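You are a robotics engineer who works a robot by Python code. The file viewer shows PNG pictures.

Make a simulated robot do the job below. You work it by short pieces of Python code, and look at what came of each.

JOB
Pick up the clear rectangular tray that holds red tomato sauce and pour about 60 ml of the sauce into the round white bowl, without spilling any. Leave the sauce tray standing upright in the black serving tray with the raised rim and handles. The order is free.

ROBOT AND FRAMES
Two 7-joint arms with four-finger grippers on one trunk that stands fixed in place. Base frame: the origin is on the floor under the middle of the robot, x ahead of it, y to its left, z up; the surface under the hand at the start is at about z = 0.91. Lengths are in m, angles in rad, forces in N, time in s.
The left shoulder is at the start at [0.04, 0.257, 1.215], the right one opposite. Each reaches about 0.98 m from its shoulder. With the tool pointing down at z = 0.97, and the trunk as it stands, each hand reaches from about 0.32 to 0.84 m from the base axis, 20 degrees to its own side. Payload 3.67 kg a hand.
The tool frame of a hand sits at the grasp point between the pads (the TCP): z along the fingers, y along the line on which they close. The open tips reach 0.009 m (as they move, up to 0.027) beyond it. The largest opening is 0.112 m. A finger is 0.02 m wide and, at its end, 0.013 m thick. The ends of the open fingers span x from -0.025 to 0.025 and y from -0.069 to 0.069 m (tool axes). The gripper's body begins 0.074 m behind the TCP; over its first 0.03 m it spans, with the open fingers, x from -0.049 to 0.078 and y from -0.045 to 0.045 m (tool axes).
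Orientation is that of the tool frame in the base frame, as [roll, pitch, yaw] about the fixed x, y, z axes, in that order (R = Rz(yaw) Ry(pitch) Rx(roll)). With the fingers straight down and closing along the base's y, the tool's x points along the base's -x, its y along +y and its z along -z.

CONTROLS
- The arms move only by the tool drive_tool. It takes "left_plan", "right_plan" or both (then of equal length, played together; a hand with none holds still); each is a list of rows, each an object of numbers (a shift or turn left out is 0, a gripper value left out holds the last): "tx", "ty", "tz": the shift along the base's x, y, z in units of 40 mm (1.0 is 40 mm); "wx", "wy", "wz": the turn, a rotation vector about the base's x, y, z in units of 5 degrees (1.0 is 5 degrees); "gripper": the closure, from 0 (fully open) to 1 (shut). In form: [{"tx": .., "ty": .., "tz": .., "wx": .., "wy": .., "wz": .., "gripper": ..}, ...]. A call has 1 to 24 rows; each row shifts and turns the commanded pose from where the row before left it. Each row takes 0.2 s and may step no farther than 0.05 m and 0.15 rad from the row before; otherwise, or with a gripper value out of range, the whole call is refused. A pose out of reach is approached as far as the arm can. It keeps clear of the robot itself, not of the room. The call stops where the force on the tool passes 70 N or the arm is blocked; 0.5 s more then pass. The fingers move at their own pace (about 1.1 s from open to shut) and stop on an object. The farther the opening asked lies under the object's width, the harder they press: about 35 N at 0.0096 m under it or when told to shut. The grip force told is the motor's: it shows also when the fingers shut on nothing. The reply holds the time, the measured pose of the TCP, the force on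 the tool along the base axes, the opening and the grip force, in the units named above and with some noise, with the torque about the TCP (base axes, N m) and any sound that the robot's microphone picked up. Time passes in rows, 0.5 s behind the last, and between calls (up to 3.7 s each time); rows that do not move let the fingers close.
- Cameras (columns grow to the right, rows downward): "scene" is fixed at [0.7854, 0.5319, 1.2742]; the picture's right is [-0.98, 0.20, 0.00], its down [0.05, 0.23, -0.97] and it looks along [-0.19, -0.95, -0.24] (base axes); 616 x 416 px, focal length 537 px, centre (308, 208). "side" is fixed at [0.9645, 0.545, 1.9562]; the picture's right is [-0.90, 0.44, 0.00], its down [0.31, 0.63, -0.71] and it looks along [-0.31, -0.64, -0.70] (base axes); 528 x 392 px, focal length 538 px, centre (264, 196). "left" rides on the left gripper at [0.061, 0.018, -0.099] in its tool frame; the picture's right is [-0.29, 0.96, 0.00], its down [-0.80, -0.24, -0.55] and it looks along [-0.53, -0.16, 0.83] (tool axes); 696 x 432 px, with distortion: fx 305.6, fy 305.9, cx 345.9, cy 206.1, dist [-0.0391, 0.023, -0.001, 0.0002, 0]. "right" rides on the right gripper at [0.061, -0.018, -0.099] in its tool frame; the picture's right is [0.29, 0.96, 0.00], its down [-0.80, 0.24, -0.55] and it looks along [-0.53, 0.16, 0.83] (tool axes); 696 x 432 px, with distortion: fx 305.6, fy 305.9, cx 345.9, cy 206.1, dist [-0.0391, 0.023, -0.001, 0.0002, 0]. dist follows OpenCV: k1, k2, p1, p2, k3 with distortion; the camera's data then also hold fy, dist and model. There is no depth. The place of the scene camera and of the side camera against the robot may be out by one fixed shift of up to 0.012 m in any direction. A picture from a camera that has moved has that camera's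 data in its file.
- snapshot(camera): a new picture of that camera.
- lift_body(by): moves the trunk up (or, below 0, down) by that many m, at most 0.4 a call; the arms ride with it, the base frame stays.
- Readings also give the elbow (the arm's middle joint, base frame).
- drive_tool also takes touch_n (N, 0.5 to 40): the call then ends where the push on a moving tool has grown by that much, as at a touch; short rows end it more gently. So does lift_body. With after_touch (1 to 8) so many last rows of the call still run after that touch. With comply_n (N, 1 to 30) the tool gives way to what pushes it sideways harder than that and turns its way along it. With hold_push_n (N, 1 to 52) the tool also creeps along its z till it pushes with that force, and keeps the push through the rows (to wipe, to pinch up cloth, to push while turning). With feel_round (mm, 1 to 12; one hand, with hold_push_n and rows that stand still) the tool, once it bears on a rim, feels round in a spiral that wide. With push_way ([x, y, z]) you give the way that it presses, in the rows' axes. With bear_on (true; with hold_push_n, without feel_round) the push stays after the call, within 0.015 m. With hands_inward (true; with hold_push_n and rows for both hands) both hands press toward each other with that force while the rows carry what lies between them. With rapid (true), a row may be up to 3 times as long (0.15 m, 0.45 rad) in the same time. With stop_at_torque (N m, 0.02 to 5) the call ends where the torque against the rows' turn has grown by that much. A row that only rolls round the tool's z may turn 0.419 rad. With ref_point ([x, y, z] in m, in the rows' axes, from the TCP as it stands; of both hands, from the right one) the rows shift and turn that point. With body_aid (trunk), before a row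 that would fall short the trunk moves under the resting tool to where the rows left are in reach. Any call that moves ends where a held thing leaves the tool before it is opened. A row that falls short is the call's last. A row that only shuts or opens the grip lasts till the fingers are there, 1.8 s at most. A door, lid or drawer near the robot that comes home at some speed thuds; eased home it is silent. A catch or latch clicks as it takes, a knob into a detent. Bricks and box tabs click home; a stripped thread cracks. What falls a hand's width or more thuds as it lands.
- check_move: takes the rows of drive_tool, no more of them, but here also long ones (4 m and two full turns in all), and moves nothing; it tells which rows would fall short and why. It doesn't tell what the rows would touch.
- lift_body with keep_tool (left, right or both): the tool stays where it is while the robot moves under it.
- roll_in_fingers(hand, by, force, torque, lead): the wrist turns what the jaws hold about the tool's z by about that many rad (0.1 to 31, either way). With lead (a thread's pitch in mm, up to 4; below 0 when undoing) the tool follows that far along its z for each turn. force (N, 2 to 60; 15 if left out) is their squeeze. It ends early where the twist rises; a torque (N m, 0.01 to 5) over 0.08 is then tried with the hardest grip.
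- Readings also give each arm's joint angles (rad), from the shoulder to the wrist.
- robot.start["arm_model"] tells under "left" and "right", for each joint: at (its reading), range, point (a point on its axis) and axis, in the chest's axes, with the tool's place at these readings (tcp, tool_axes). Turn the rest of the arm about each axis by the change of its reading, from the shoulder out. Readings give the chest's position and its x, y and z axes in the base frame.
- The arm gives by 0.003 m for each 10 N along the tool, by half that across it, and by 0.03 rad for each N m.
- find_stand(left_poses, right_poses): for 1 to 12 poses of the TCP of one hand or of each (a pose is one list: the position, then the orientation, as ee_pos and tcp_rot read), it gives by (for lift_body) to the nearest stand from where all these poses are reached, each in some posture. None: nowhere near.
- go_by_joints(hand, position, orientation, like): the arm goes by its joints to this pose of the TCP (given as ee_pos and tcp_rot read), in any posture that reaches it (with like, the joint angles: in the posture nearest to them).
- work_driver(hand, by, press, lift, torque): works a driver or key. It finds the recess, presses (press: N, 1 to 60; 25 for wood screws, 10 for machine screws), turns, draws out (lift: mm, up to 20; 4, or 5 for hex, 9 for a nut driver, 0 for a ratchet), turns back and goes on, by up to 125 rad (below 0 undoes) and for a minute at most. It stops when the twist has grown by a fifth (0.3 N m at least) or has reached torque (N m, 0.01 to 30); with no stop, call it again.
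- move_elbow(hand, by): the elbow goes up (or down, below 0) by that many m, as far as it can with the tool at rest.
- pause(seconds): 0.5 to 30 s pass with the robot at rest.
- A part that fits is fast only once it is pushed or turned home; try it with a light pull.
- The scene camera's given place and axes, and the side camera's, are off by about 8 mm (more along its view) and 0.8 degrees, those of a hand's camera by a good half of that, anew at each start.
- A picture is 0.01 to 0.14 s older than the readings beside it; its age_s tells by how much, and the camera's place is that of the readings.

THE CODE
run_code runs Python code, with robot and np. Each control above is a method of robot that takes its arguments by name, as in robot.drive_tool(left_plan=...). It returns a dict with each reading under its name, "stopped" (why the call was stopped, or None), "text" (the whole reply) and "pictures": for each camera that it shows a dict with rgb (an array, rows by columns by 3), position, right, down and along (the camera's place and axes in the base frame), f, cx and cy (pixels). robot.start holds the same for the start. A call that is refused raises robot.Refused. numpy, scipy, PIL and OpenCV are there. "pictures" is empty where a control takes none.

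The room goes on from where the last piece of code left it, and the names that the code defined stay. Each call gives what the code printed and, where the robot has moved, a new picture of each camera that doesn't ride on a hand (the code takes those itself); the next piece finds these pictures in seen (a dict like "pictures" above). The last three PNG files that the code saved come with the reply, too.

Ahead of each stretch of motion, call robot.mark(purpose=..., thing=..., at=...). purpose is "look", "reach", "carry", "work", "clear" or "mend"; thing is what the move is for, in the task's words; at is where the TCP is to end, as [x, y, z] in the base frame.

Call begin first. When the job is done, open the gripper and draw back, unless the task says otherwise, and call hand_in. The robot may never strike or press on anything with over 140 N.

Request:
begin()

```text
The code runs in /workdir/runs/start0.
time_s: 0.0
left_ee_pos: [0.4296, -0.0084, 1.2615]
left_tcp_rot: [3.139, -0.002, -3.139]
left_ft_force: [-0.6, -0.1, 0.8]
left_wrist_torque: [-0.04, -0.02, 0.01]
left_grip_width: 0.1119
left_gripper_force: 0.0
left_joint angles: [2.112, 0.419, -1.492, 1.726, -1.03, 1.77, -1.758]
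left_elbow: [0.3256, 0.372, 1.3919]
right_ee_pos: [0.4124, -0.4288, 1.2151]
right_tcp_rot: [3.141, -0.001, -3.139]
right_ft_force: [-0.3, 0.5, -0.3]
right_wrist_torque: [-0.01, -0.04, 0.02]
right_grip_width: 0.112
right_gripper_force: 0.0
right_joint angles: [0.152, 1.916, 0.244, 1.997, -1.086, 1.772, -2.649]
right_elbow: [0.0544, -0.5857, 1.3433]
trunk travel left (down, up): [-0.336, 0.177]
chest position: [0.0057, -0.0027, 1.2155]
chest axes: [[1.0, 0.0004, -0.0036], [-0.0004, 1.0, 0.0017], [0.0036, -0.0017, 1.0]]
at 0 s; pictures: scene, side
```

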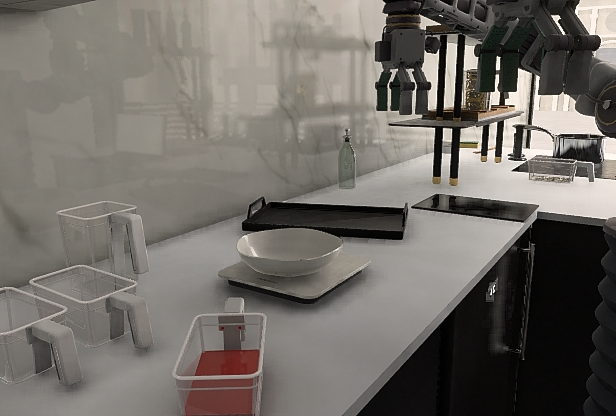

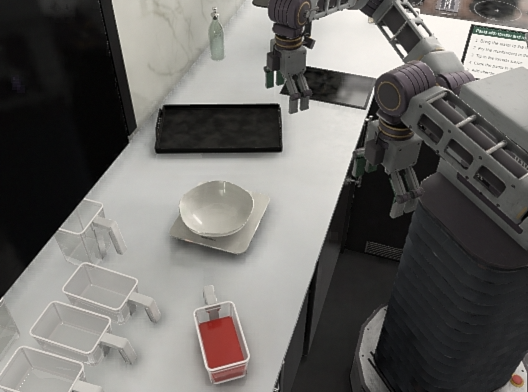

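```python
from PIL import Image
import cv2
print(robot.start.keys())
print(robot.start['text'])
P={}
for c in ['scene','side','left','right']:
    r=robot.snapshot(camera=c); P[c]=r['pictures'][c]
    print(c,{k:v for k,v in P[c].items() if k!='rgb'})
def save(p,name,s=2,box=None):
    im=Image.fromarray(p['rgb'] if isinstance(p,dict) else p)
    if box: im=im.crop(box)
    im=im.resize((int(im.width*s),int(im.height*s)),Image.LANCZOS); im.save(name)
save(P['scene'],'scene.png',2.5);save(P['side'],'side.png',2.5);save(P['left'],'left.png',2)
print(robot.start['arm_model'])
```

```text
dict_keys(['stopped', 'text', 'time_s', 'left_ee_pos', 'left_tcp_rot', 'left_ft_force', 'left_wrist_torque', 'left_grip_width', 'left_gripper_force', 'left_joint angles', 'left_elbow', 'right_ee_pos', 'right_tcp_rot', 'right_ft_force', 'right_wrist_torque', 'right_grip_width', 'right_gripper_force', 'right_joint angles', 'right_elbow', 'trunk travel left (down, up)', 'chest position', 'chest axes', 'pictures', 'arm_model'])
time_s: 0.0
left_ee_pos: [0.4296, -0.0084, 1.2615]
left_tcp_rot: [3.139, -0.002, -3.139]
left_ft_force: [-0.6, -0.1, 0.8]
left_wrist_torque: [-0.04, -0.02, 0.01]
left_grip_width: 0.1119
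left_gripper_force: 0.0
left_joint angles: [2.112, 0.419, -1.492, 1.726, -1.03, 1.77, -1.758]
left_elbow: [0.3256, 0.372, 1.3919]
right_ee_pos: [0.4124, -0.4288, 1.2151]
right_tcp_rot: [3.141, -0.001, -3.139]
right_ft_force: [-0.3, 0.5, -0.3]
right_wrist_torque: [-0.01, -0.04, 0.02]
right_grip_width: 0.112
right_gripper_force: 0.0
right_joint angles: [0.152, 1.916, 0.244, 1.997, -1.086, 1.772, -2.649]
right_elbow: [0.0544, -0.5857, 1.3433]
trunk travel left (down, up): [-0.336, 0.177]
chest position: [0.0057, -0.0027, 1.2155]
chest axes: [[1.0, 0.0004, -0.0036], [-0.0004, 1.0, 0.0017], [0.0036, -0.0017, 1.0]]
scene {'position': array([0.7854, 0.5319, 1.2742]), 'right': array([-0.9807,  0.1957,  0.    ]), 'down': array([ 0.0467,  0.2339, -0.9711]), 'along': array([-0.19  , -0.9524, -0.2385]), 'f': 536.9, 'cx': 308.0, 'cy': 208.0, 'age_s': 0.053}
side {'position': array([0.9645, 0.545 , 1.9562]), 'right': array([-0.8986,  0.4388,  0.    ]), 'down': array([ 0.3074,  0.6294, -0.7137]), 'along': array([-0.3132, -0.6413, -0.7004]), 'f': 538.5, 'cx': 264.0, 'cy': 196.0, 'age_s': 0.085}
left {'position': array([0.3692, 0.01  , 1.3618]), 'right': array([0.2871, 0.9579, 0.0015]), 'down': array([ 0.797 , -0.2396,  0.5544]), 'along': array([ 0.5314, -0.158 , -0.8323]), 'f': 305.6, 'cx': 345.9, 'cy': 206.1, 'fy': 305.9, 'dist': array([-0.0391,  0.023 , -0.001 ,  0.0002,  0.    ]), 'model': 'radial', 'age_s': 0.031}
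right {'position': array([ 0.3514, -0.4481,  1.3151]), 'right': array([-2.888e-01,  9.574e-01,  9.000e-04]), 'down': array([0.7966, 0.2398, 0.5549]), 'along': array([ 0.5311,  0.1609, -0.8319]), 'f': 305.6, 'cx': 345.9, 'cy': 206.1, 'fy': 305.9, 'dist': array([-0.0391,  0.023 , -0.001 ,  0.0002,  0.    ]), 'model': 'radial', 'age_s': 0.027}
{'left': {'at': [2.11115, 0.41836, -1.49261, 1.72613, -1.02957, 1.77029, -1.75772], 'range': [[-1.15192, 2.96706], [-0.40143, 2.56563], [-2.56563, 2.56563], [0.03491, 2.51327], [-2.86234, 2.86234], [-2.00713, 2.00713], [-3.00197, 3.00197]], 'point': [[0.0356, 0.1832, 0.0007], [0.0356, 0.2586, 0.0006], [0.118, 0.3015, 0.0504], [0.3203, 0.3723, 0.1756], [0.37, 0.2576, 0.2178], [0.4193, -0.0038, 0.2726], [0.4197, -0.004, 0.2176]], 'axis': [[0.0, -1.0, 0.0017], [-0.5176, 0.0015, 0.8556], [-0.7818, -0.4071, -0.4722], [0.5432, -0.0728, -0.8365], [-0.1815, 0.9625, -0.2016], [0.9824, 0.1865, 0.0058], [-0.0063, 0.0024, 1.0]], 'slides': [False, False, False, False, False, False, False], 'tcp': [0.4207, -0.0044, 0.0511], 'tool_axes': [[-1.0, -0.0006, -0.0063], [-0.0006, 1.0, -0.0024], [0.0063, -0.0024, -1.0]]}, 'right': {'at': [0.15202, 1.91655, 0.2447, 1.99648, -1.08542, 1.77081, -2.65028], 'range': [[-1.15192, 2.96706], [-0.40143, 2.56563], [-2.56563, 2.56563], [0.03491, 2.51327], [-2.86234, 2.86234], [-2.00713, 2.00713], [-3.00197, 3.00197]], 'point': [[0.0356, -0.179, 0.0014], [0.0356, -0.2545, 0.0015], [0.0301, -0.3536, 0.037], [0.047, -0.5822, 0.1319], [0.168, -0.5496, 0.1728], [0.4024, -0.4236, 0.2279], [0.4027, -0.4238, 0.1729]], 'axis': [[0.0, -1.0, 0.0017], [-0.9879, -0.0003, -0.155], [-0.0525, -0.9402, 0.3365], [-0.3808, 0.3303, 0.8636], [0.8625, 0.4636, 0.203], [-0.4725, 0.8813, -0.0052], [0.0063, -0.0026, -1.0]], 'slides': [False, False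, False, False, False, False, False], 'tcp': [0.4038, -0.4242, 0.0064], 'tool_axes': [[-1.0, -0.0007, -0.0063], [-0.0007, 1.0, -0.0026], [0.0063, -0.0026, -1.0]]}}
at 0 s; pictures: scene.png, side.png, left.png
```

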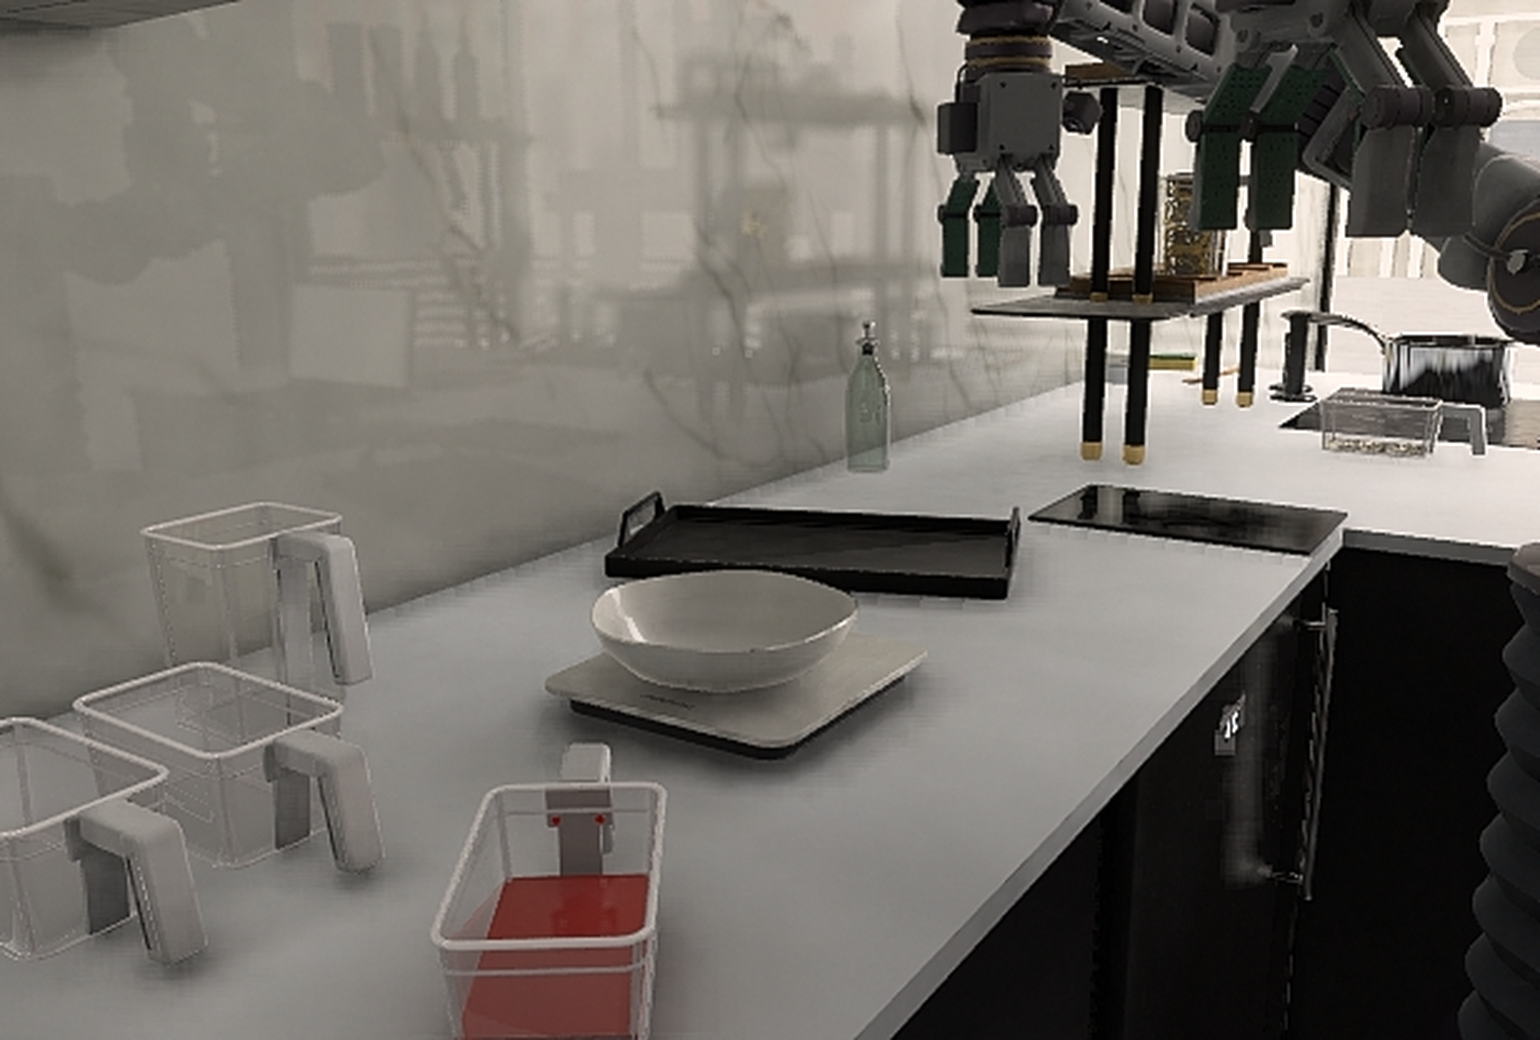

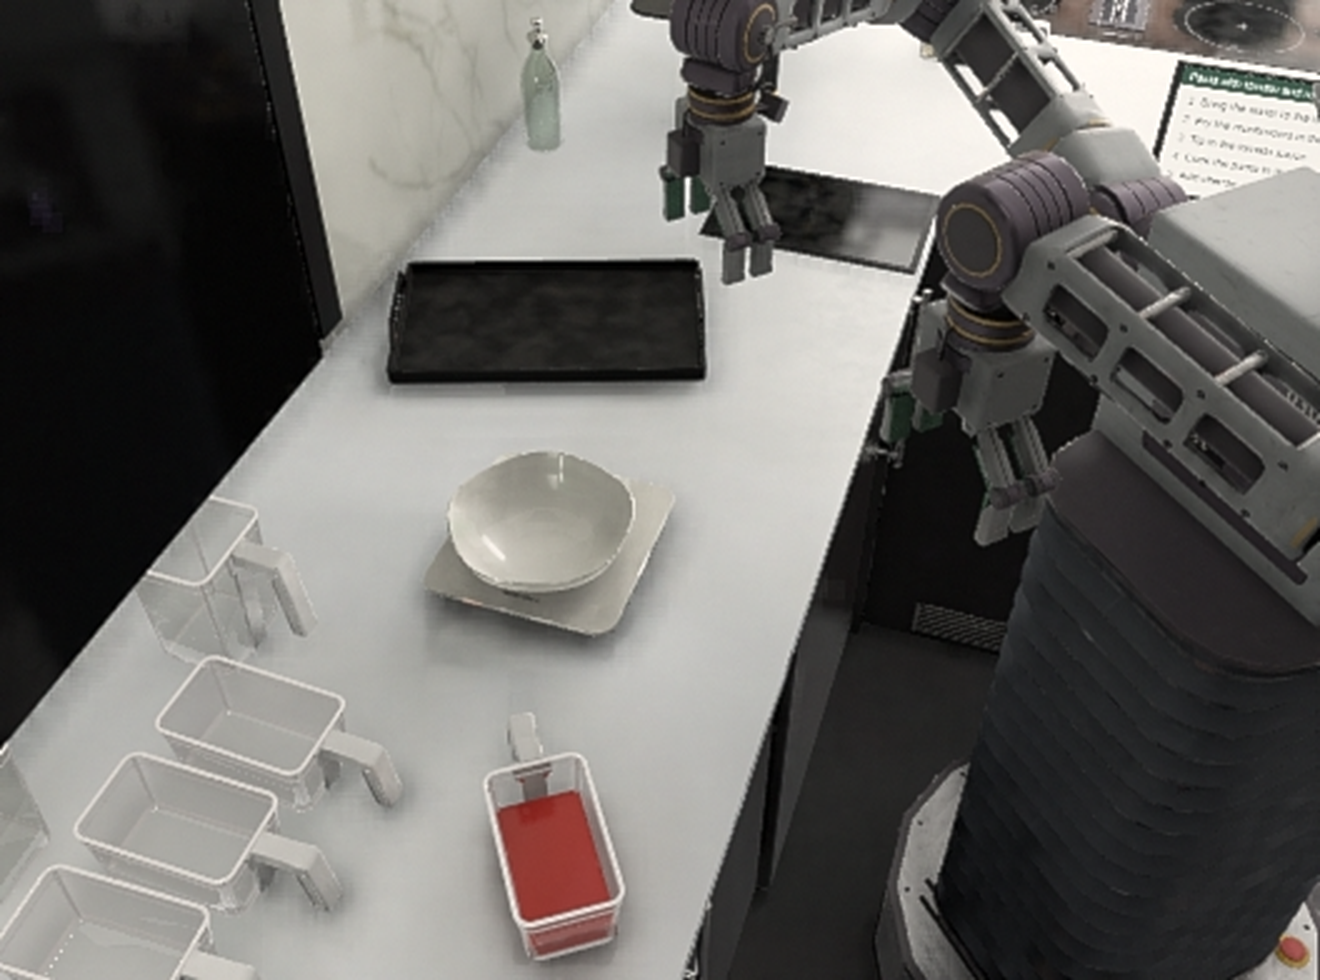

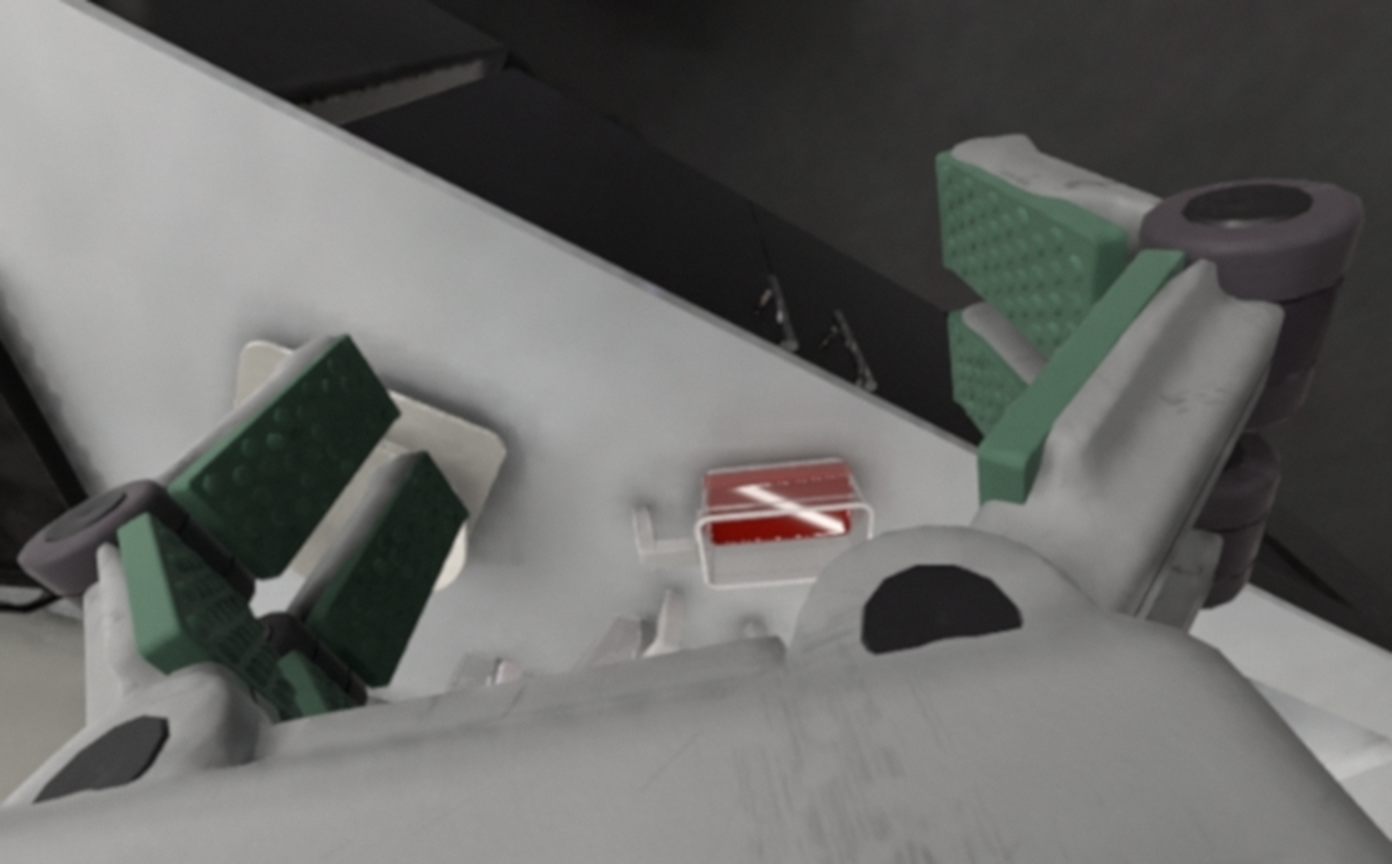

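```python
def ray(p,u,v):
    if 'dist' in p:
        K=np.array([[p['f'],0,p['cx']],[0,p['fy'],p['cy']],[0,0,1.]])
        x,y=cv2.undistortPoints(np.array([[[u,v]]],float),K,np.array(p['dist']))[0,0]
    else: x,y=(u-p['cx'])/p['f'],(v-p['cy'])/p['f']
    d=x*np.array(p['right'])+y*np.array(p['down'])+np.array(p['along'])
    return np.array(p['position']),d/np.linalg.norm(d)
def onz(p,u,v,z):
    o,d=ray(p,u,v); return o+d*(z-o[2])/d[2]
def proj(p,X):
    X=np.atleast_2d(X)-p['position']
    c=np.stack([X@p['right'],X@p['down'],X@p['along']],1)
    if 'dist' in p:
        K=np.array([[p['f'],0,p['cx']],[0,p['fy'],p['cy']],[0,0,1.]])
        return cv2.projectPoints(c,np.zeros(3),np.zeros(3),K,np.array(p['dist']))[0][:,0]
    return np.stack([p['cx']+p['f']*c[:,0]/c[:,2],p['cy']+p['f']*c[:,1]/c[:,2]],1)
def tri(*obs):
    A=np.zeros((3,3));b=np.zeros(3);R=[]
    for p,u,v in obs:
        o,d=ray(p,u,v);M=np.eye(3)-np.outer(d,d);A+=M;b+=M@o;R.append((o,M))
    X=np.linalg.solve(A,b)
    return X,[round(float(np.linalg.norm(M@(X-o))),4) for o,M in R]
from PIL import ImageDraw
def zoom(p,name,box,s=8,pts=None,lines=None,grid=10):
    im=Image.fromarray(p['rgb']).crop(box); im=im.resize((im.width*s,im.height*s),Image.BICUBIC)
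    d=ImageDraw.Draw(im)
    if grid:
        for u in range((box[0]//grid+1)*grid,box[2],grid):
            x=(u-box[0]+.5)*s; d.line([x,0,x,8],fill=(255,255,0)); d.text((x+2,8),str(u),fill=(255,255,0))
        for v in range((box[1]//grid+1)*grid,box[3],grid):
            y=(v-box[1]+.5)*s; d.line([0,y,8,y],fill=(255,255,0)); d.text((10,y-4),str(v),fill=(255,255,0))
    f=lambda q:((q[0]-box[0]+.5)*s,(q[1]-box[1]+.5)*s)
    if pts is not None:
        for q in proj(p,np.array(pts)):
            x,y=f(q); d.ellipse([x-2,y-2,x+2,y+2],fill=(0,255,0))
    if lines is not None:
        for L in lines:
            d.line([f(q) for q in proj(p,np.array(L))],fill=(0,255,255),width=1)
    im.save(name)
zoom(P['scene'],'a.png',(160,285,290,416),8)
zoom(P['side'],'b.png',(175,275,275,392),9)
zoom(P['left'],'c.png',(305,215,450,310),8)
```

```text
at 0 s; pictures: a.png, b.png, c.png
```

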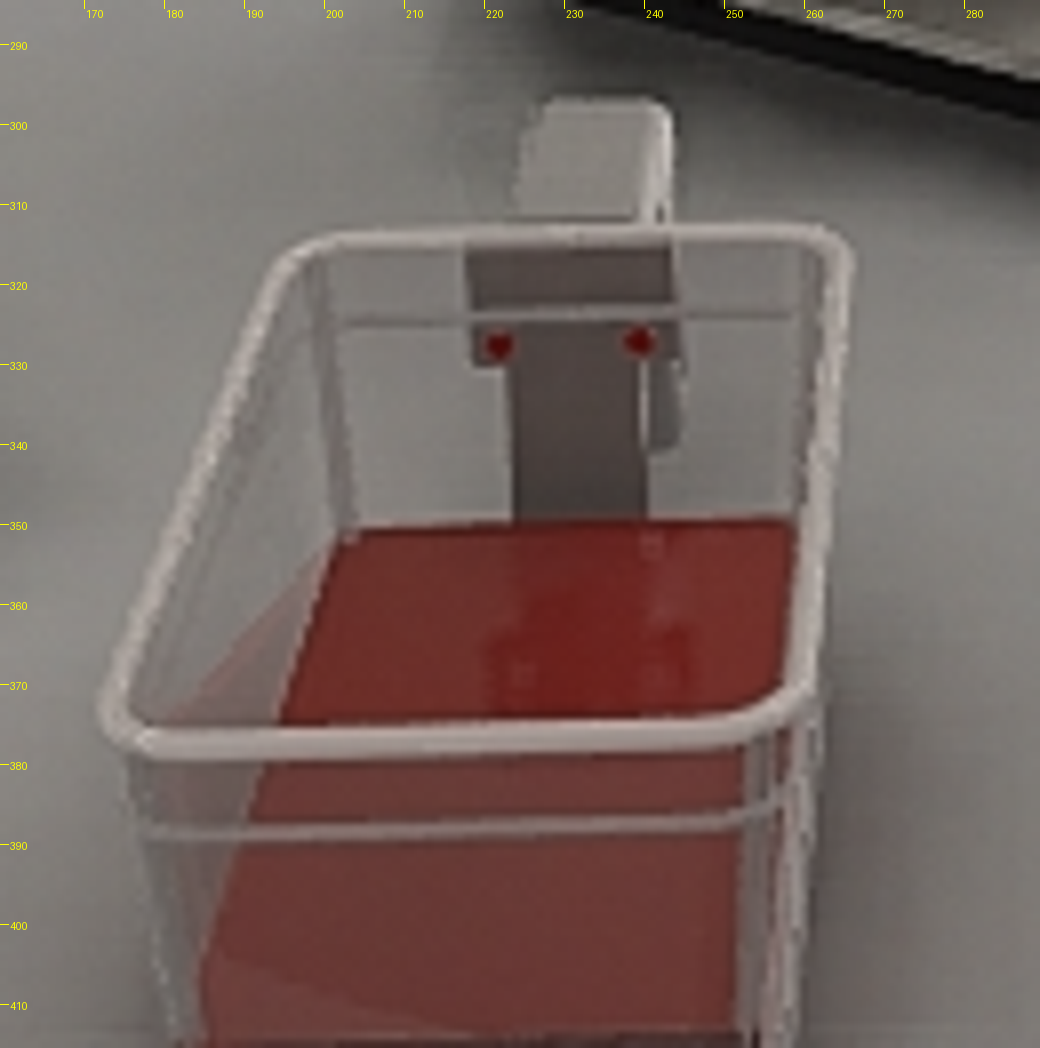

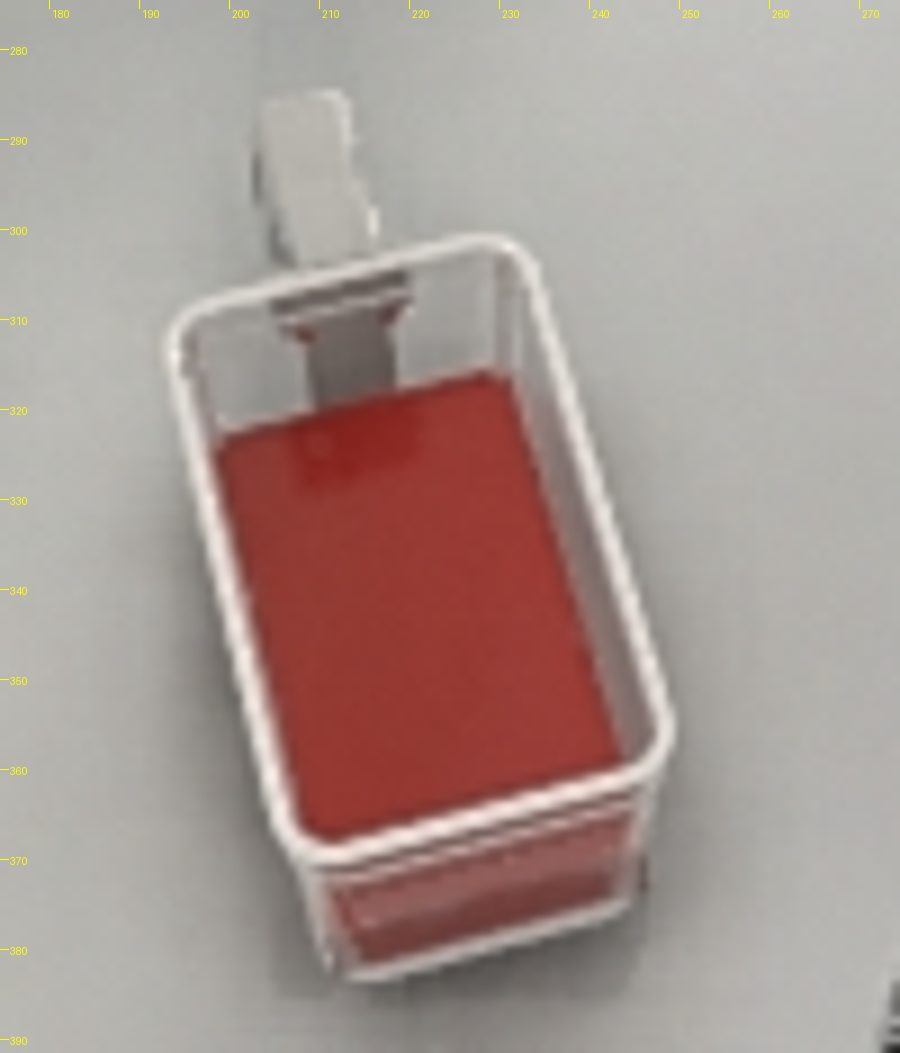

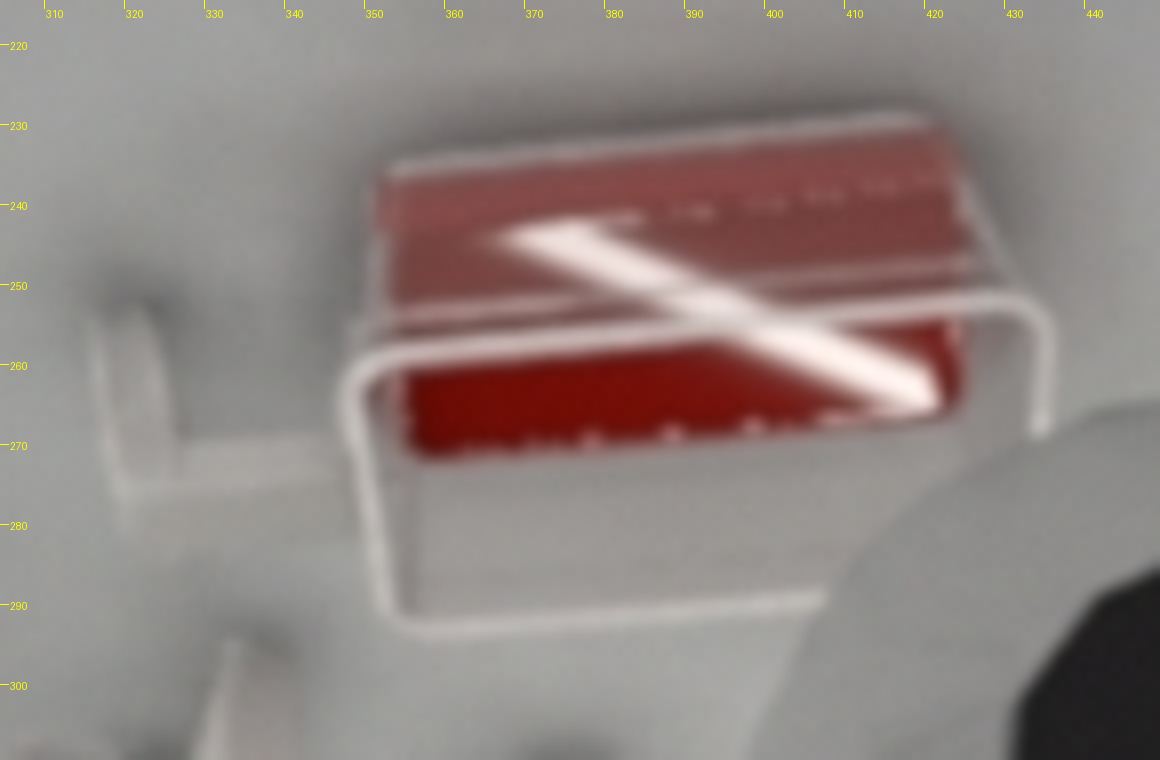

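```python
save(P['right'],'right.png',2)
zoom(P['scene'],'a2.png',(205,185,420,315),6)
zoom(P['side'],'b2.png',(145,90,300,265),6)
```

```text
at 0 s; pictures: right.png, a2.png, b2.png
```

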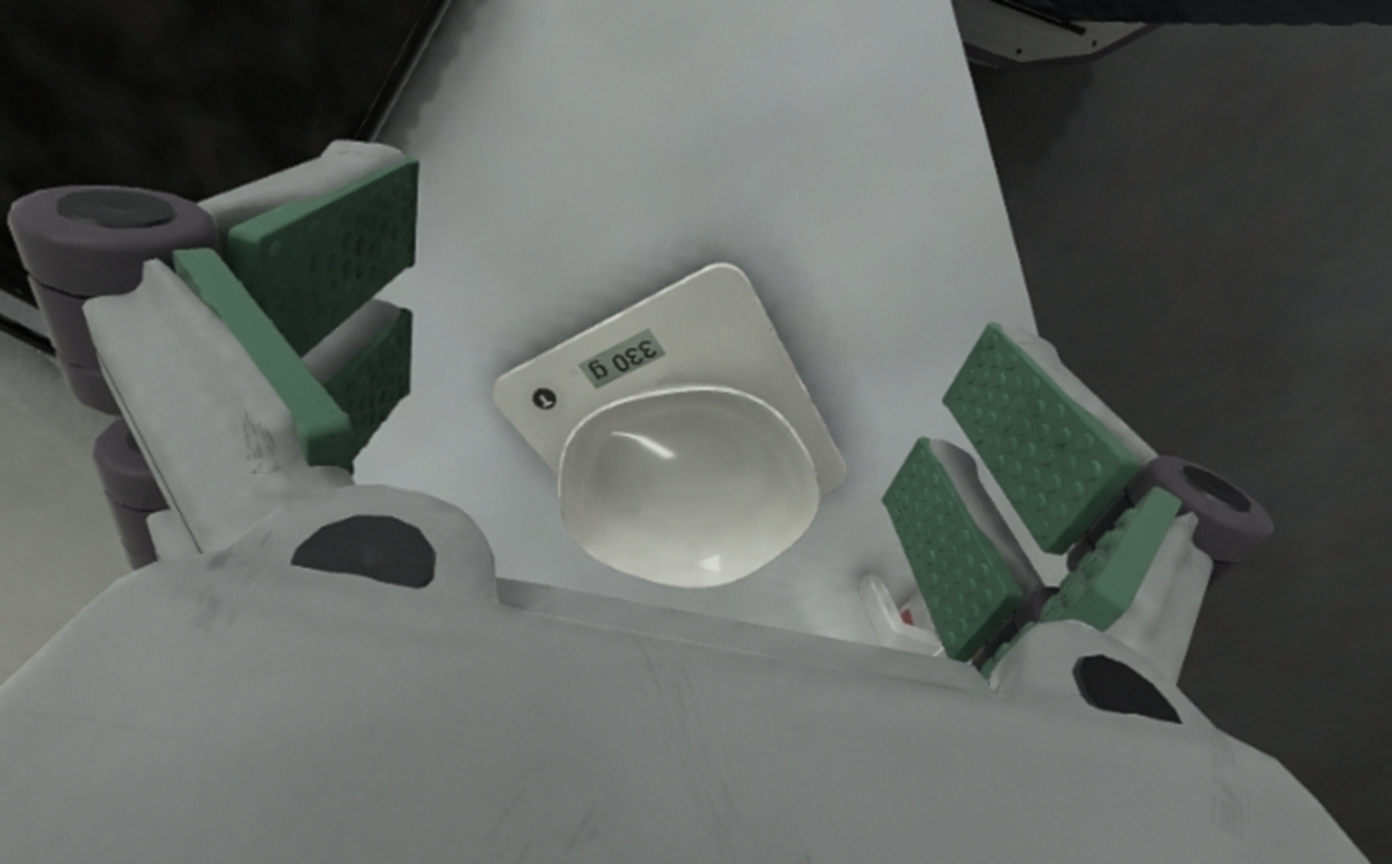

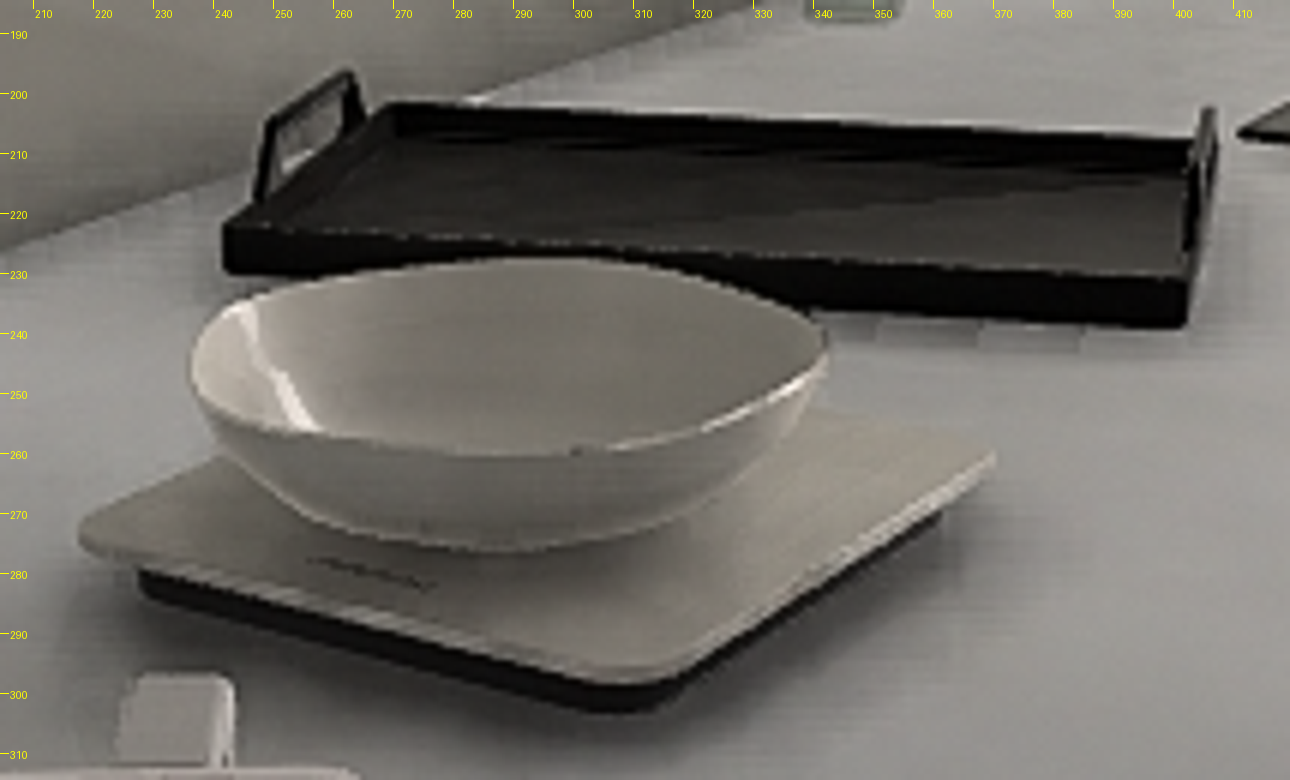

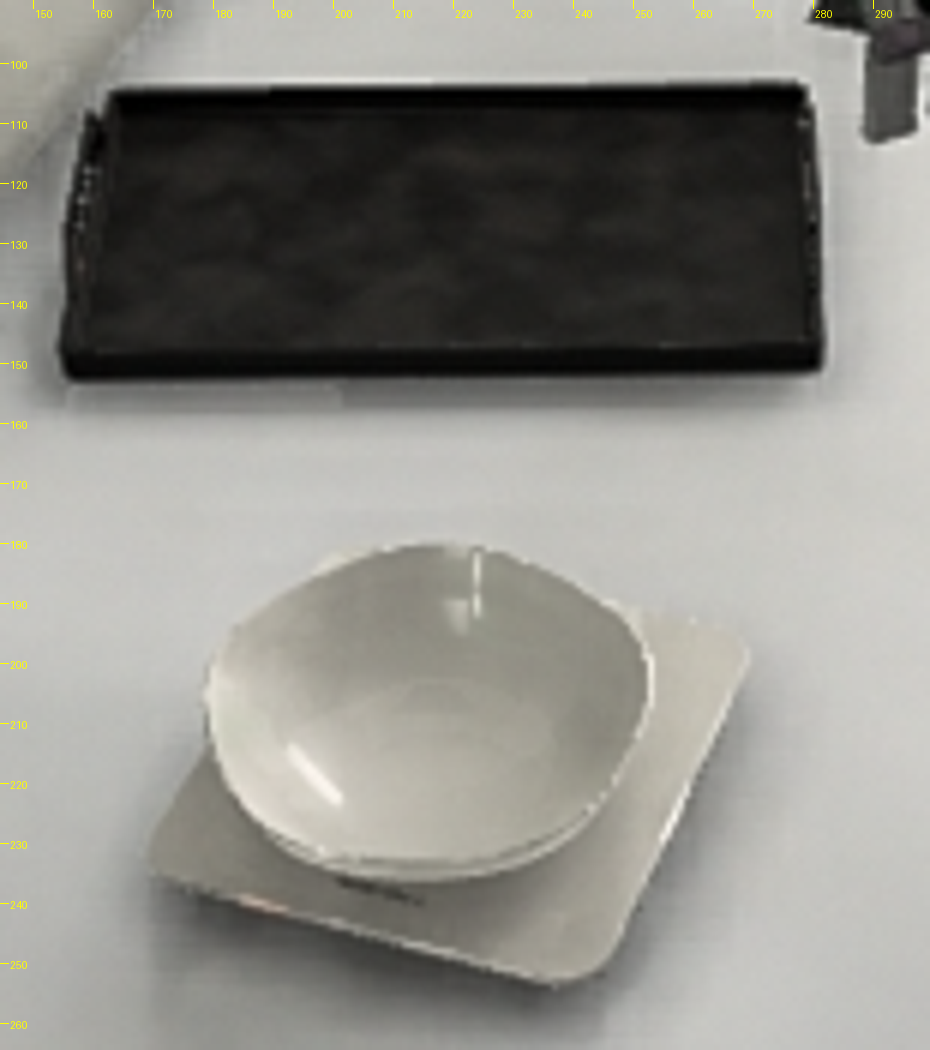

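```python
np.set_printoptions(precision=4,suppress=True,linewidth=150)
sc,sd,L,Rr=P['scene'],P['side'],P['left'],P['right']
# rim corners (virtual sharp corners)
print('far +x', tri((sc,196,314.5),(sd,192.8,309.6),(L,353,293.5)))
print('far -x', tri((sc,264.7,313.3),(sd,232,300.3),(L,347.5,259.3)))
print('near -x', tri((sc,258.5,375.3),(sd,250.3,359.3),(L,435.5,251.2)))
print('near +x', tri((sc,171,378),(sd,207,370.5)))
print('sauce far +x', tri((sc,201.5,350.7),(sd,198.5,323.3),(L,355.5,272)))
print('sauce far -x', tri((sc,259.5,349.3),(sd,230.5,315.5)))
print('handle end', tri((sc,234.5,296.8),(sd,208.3,286)))
print('scale corner -x,+y', tri((sc,310,298),(sd,242,253),(Rr,423,239),(L,252,222)))
print('scale corner -x,-y', tri((sc,370,260),(sd,268,196),(Rr,365,132),(L,124,172)))
print('scale +x+y', tri((sc,218,274),(sd,169.5,234)))
print('black near +x top', tri((sc,241.5,221.5),(sd,154.5,147)))
print('black near -x top', tri((sc,402.5,231),(sd,281.5,146.5)))
print('black far +x top', tri((sc,269,201.3),(sd,163,104.5)))
print('black far -x top', tri((sc,406.5,208),(sd,279,103)))
for z in [0.97,0.98,0.99]:
  print(z)
  for p,pts in [(sd,[(179,205),(253.5,203),(218,180),(213,233)]),(sc,[(236,245),(342.5,242),(295,227.5),(290,260)]),(Rr,[(279.5,245),(410,245),(350,193),(350,293.5)])]:
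    q=np.array([onz(p,u,v,z) for u,v in pts]); print(q[:,:2].tolist().__len__(), q.mean(0), np.linalg.norm(q[0]-q[1]), np.linalg.norm(q[2]-q[3]))
print('counter edge',[onz(sd,u,v,0.91) for u,v in [(273,390),(365,120)]],[onz(L,u,v,0.91) for u,v in [(35,0),(488,228)]],[onz(Rr,u,v,0.91) for u,v in [(476,0),(519,168)]])
```

```text
far +x (array([ 0.808 , -0.1075,  0.9791]), [0.0074, 0.0078, 0.0021])
far -x (array([ 0.7225, -0.0926,  0.9789]), [0.0076, 0.0084, 0.0029])
near -x (array([0.7461, 0.0534, 0.9811]), [0.0074, 0.0086, 0.0035])
near +x (array([0.8329, 0.0352, 0.9794]), [0.0076, 0.0076])
sauce far +x (array([ 0.8025, -0.1   ,  0.932 ]), [0.0068, 0.0073, 0.0027])
sauce far -x (array([ 0.7324, -0.0838,  0.9375]), [0.0076, 0.0076])
handle end (array([ 0.7574, -0.1455,  0.985 ]), [0.0068, 0.0068])
scale corner -x,+y (array([ 0.6306, -0.2381,  0.9308]), [0.005, 0.0111, 0.0086, 0.0024])
scale corner -x,-y (array([ 0.4838, -0.3884,  0.9327]), [0.0043, 0.0124, 0.0074, 0.005])
scale +x+y (array([ 0.7741, -0.3761,  0.9324]), [0.0078, 0.0078])
black near +x top (array([ 0.7035, -0.7262,  0.9322]), [0.0055, 0.0055])
black near -x top (array([ 0.3626, -0.5521,  0.9389]), [0.0074, 0.0074])
black far +x top (array([ 0.6113, -0.9235,  0.9332]), [0.0052, 0.0052])
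black far -x top (array([ 0.27  , -0.7558,  0.9385]), [0.0042, 0.0042])
0.97
4 [ 0.6484 -0.3838  0.97  ] 0.191577523882407 0.19068288380557524
4 [ 0.6276 -0.4199  0.97  ] 0.19959476552780353 0.2022884725836282
4 [ 0.6417 -0.3579  0.97  ] 0.19412537829855675 0.1976473651331939
0.98
4 [ 0.6516 -0.3744  0.98  ] 0.18963494099980294 0.18874937251166352
4 [ 0.6328 -0.3886  0.98  ] 0.19303346488586387 0.1956386214138837
4 [ 0.6333 -0.3605  0.98  ] 0.18850018622963308 0.19192011607109027
0.99
4 [ 0.6548 -0.365   0.99  ] 0.18769235811719895 0.1868158612177519
4 [ 0.638  -0.3573  0.99  ] 0.1864721642439242 0.18898877024413904
4 [ 0.6249 -0.3631  0.99  ] 0.18287499416070926 0.18619286700898663
counter edge [array([0.7269, 0.1001, 0.91  ]), array([ 0.0484, -0.5852,  0.91  ])] [array([ 0.2565, -0.355 ,  0.91  ]), array([0.7822, 0.1661, 0.91  ])] [array([ 0.3054, -0.3107,  0.91  ]), array([ 0.4709, -0.143 ,  0.91  ])]
at 0 s; pictures: none, as the robot has not moved
```

```python
def avg(c,n=6):
    ps=[robot.snapshot(camera=c)['pictures'][c] for _ in range(n)]
    q=dict(ps[-1]); q['rgb']=np.clip(np.mean([p['rgb'].astype(float) for p in ps],0),0,255).astype(np.uint8)
    for k in ['position','right','down','along']: q[k]=np.mean([p[k] for p in ps],0)
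    return q
sc,sd,L,Rr=[avg(c,4) for c in ['scene','side','left','right']]
zoom(sc,'a.png',(0,250,170,400),7)
zoom(Rr,'b.png',(235,120,500,335),5)
zoom(sd,'c.png',(20,250,175,380),7)
disp=onz(Rr,311,179,0.932); print(disp, proj(L,disp), [onz(Rr,u/2,v/2,0.932) for u,v in [(579,364),(649,328),(666,354),(597,389)]])
```

```text
[ 0.566 -0.435  0.932] [[136.3642 220.1913]] [array([ 0.5796, -0.4634,  0.932 ]), array([ 0.5377, -0.4225,  0.932 ]), array([ 0.5538, -0.4058,  0.932 ]), array([ 0.5965, -0.4467,  0.932 ])]
at 0 s; pictures: a.png, b.png, c.png
```

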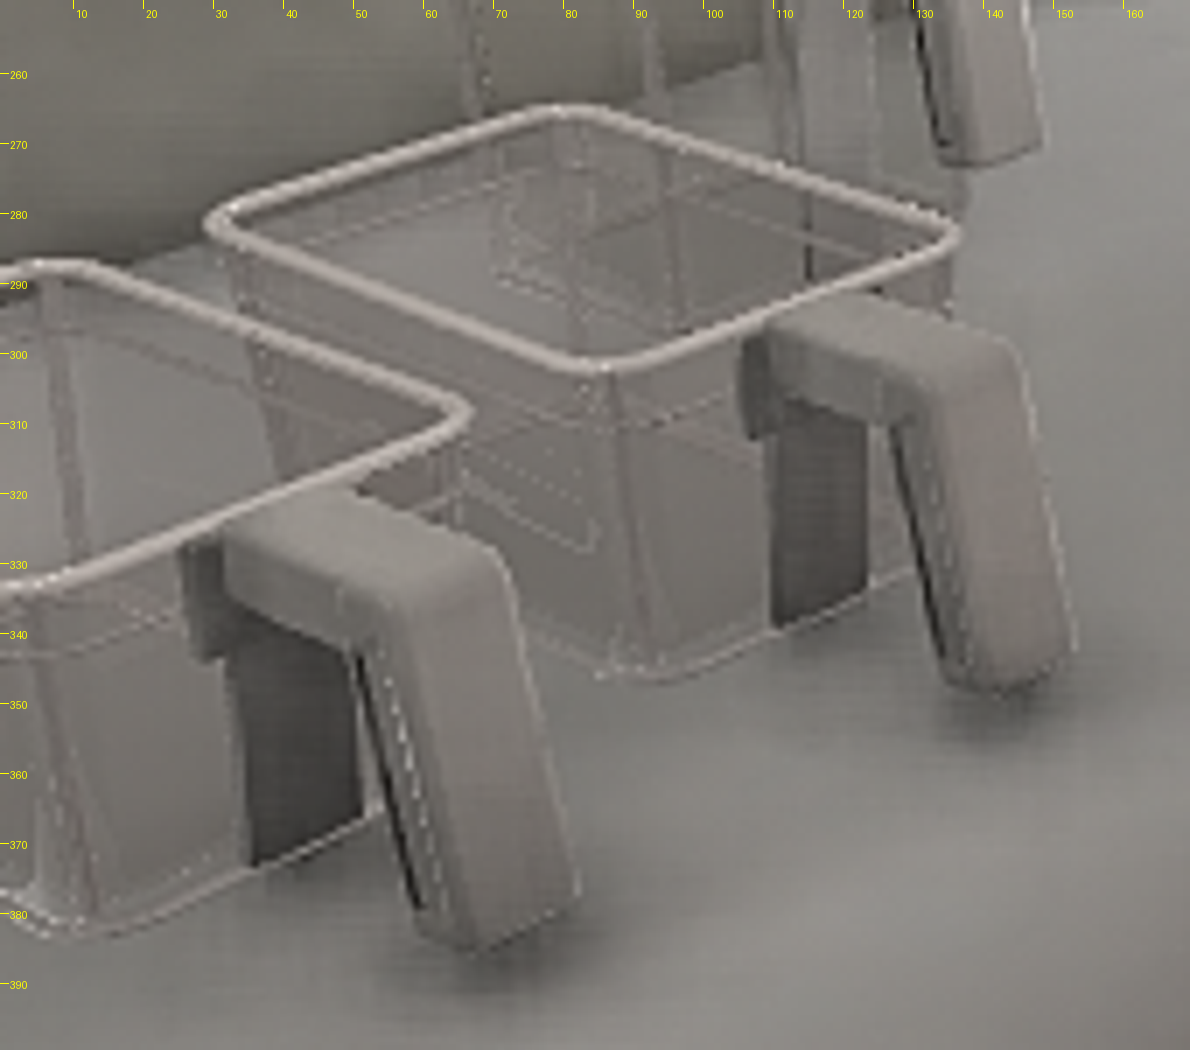

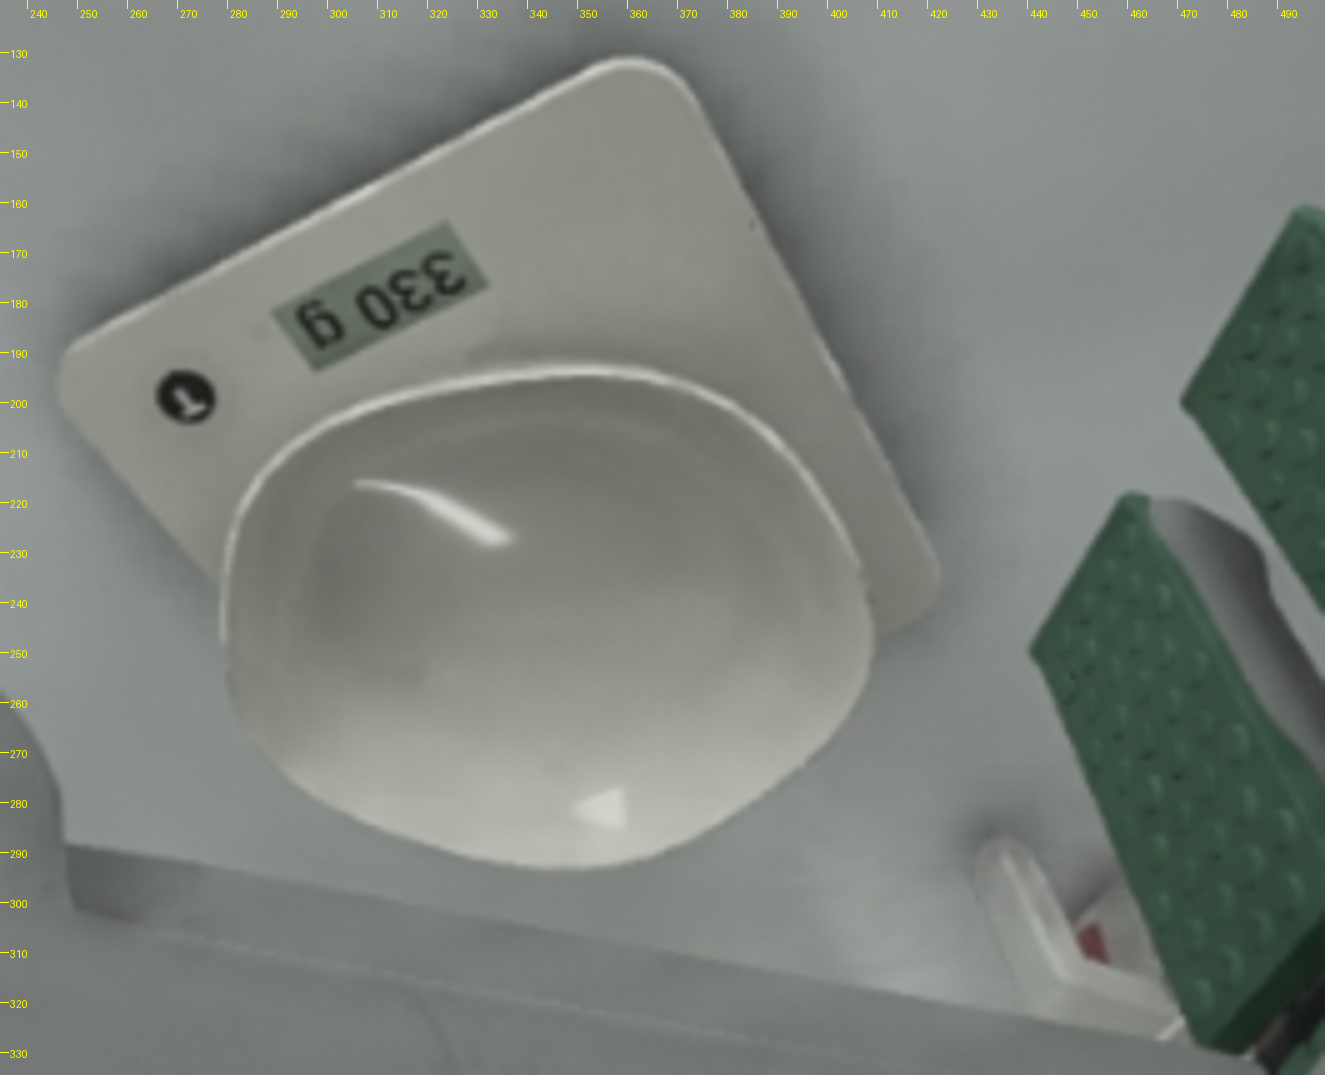

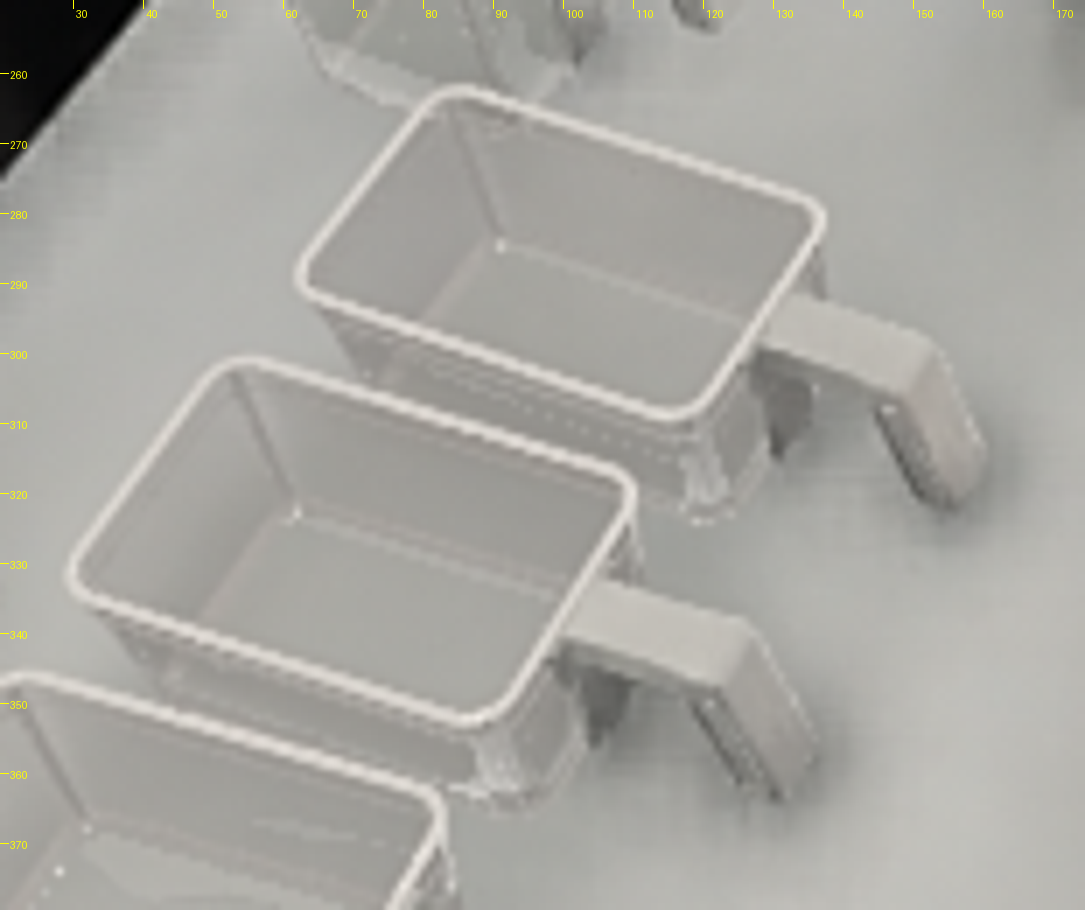

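```python
from scipy.spatial.transform import Rotation as Ro
S=robot.start
def pose(r,h='right'): return np.array(r[h+'_ee_pos']),Ro.from_euler('xyz',r[h+'_tcp_rot']).as_matrix()
tips={}
for h in ['left','right']:
    p,R=pose(S,h)
    tips[h]=np.array([p+R@np.array([x,y,0.009]) for x in (-.025,.025) for y in (-.069,-.056,.056,.069)])
allt=np.vstack([tips['left'],tips['right']])
zoom(sc,'a.png',(360,50,610,130),6,pts=allt)
zoom(sd,'b.png',(255,50,325,125),12,pts=allt)
zoom(sd,'c.png',(345,140,435,230),10,pts=allt)
print(proj(sc,allt),proj(sd,allt))
```

```text
[[477.8128  94.8329]
 [483.2956  95.1676]
 [541.1593  98.6995]
 [549.4229  99.2039]
 [515.3327  94.4746]
 [521.4537  94.7974]
 [585.8418  98.1931]
 [595.0058  98.6764]
 [378.5209 111.5881]
 [380.6687 112.0016]
 [401.5059 116.0133]
 [404.2334 116.5384]
 [402.4217 111.2437]
 [404.829  111.6495]
 [428.1578 115.5814]
 [431.2079 116.0955]] [[358.7095 172.4571]
 [362.427  176.4737]
 [397.1014 213.9379]
 [401.4616 218.649 ]
 [379.9562 164.9719]
 [383.7862 168.87  ]
 [419.4666 205.1853]
 [423.9478 209.7462]
 [270.3193  83.9226]
 [272.6444  86.4868]
 [293.9305 109.962 ]
 [296.557  112.8586]
 [287.8228  79.1372]
 [290.2279  81.6427]
 [312.2305 104.5645]
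 [314.9435 107.3908]]
at 0 s; pictures: a.png, b.png, c.png
```

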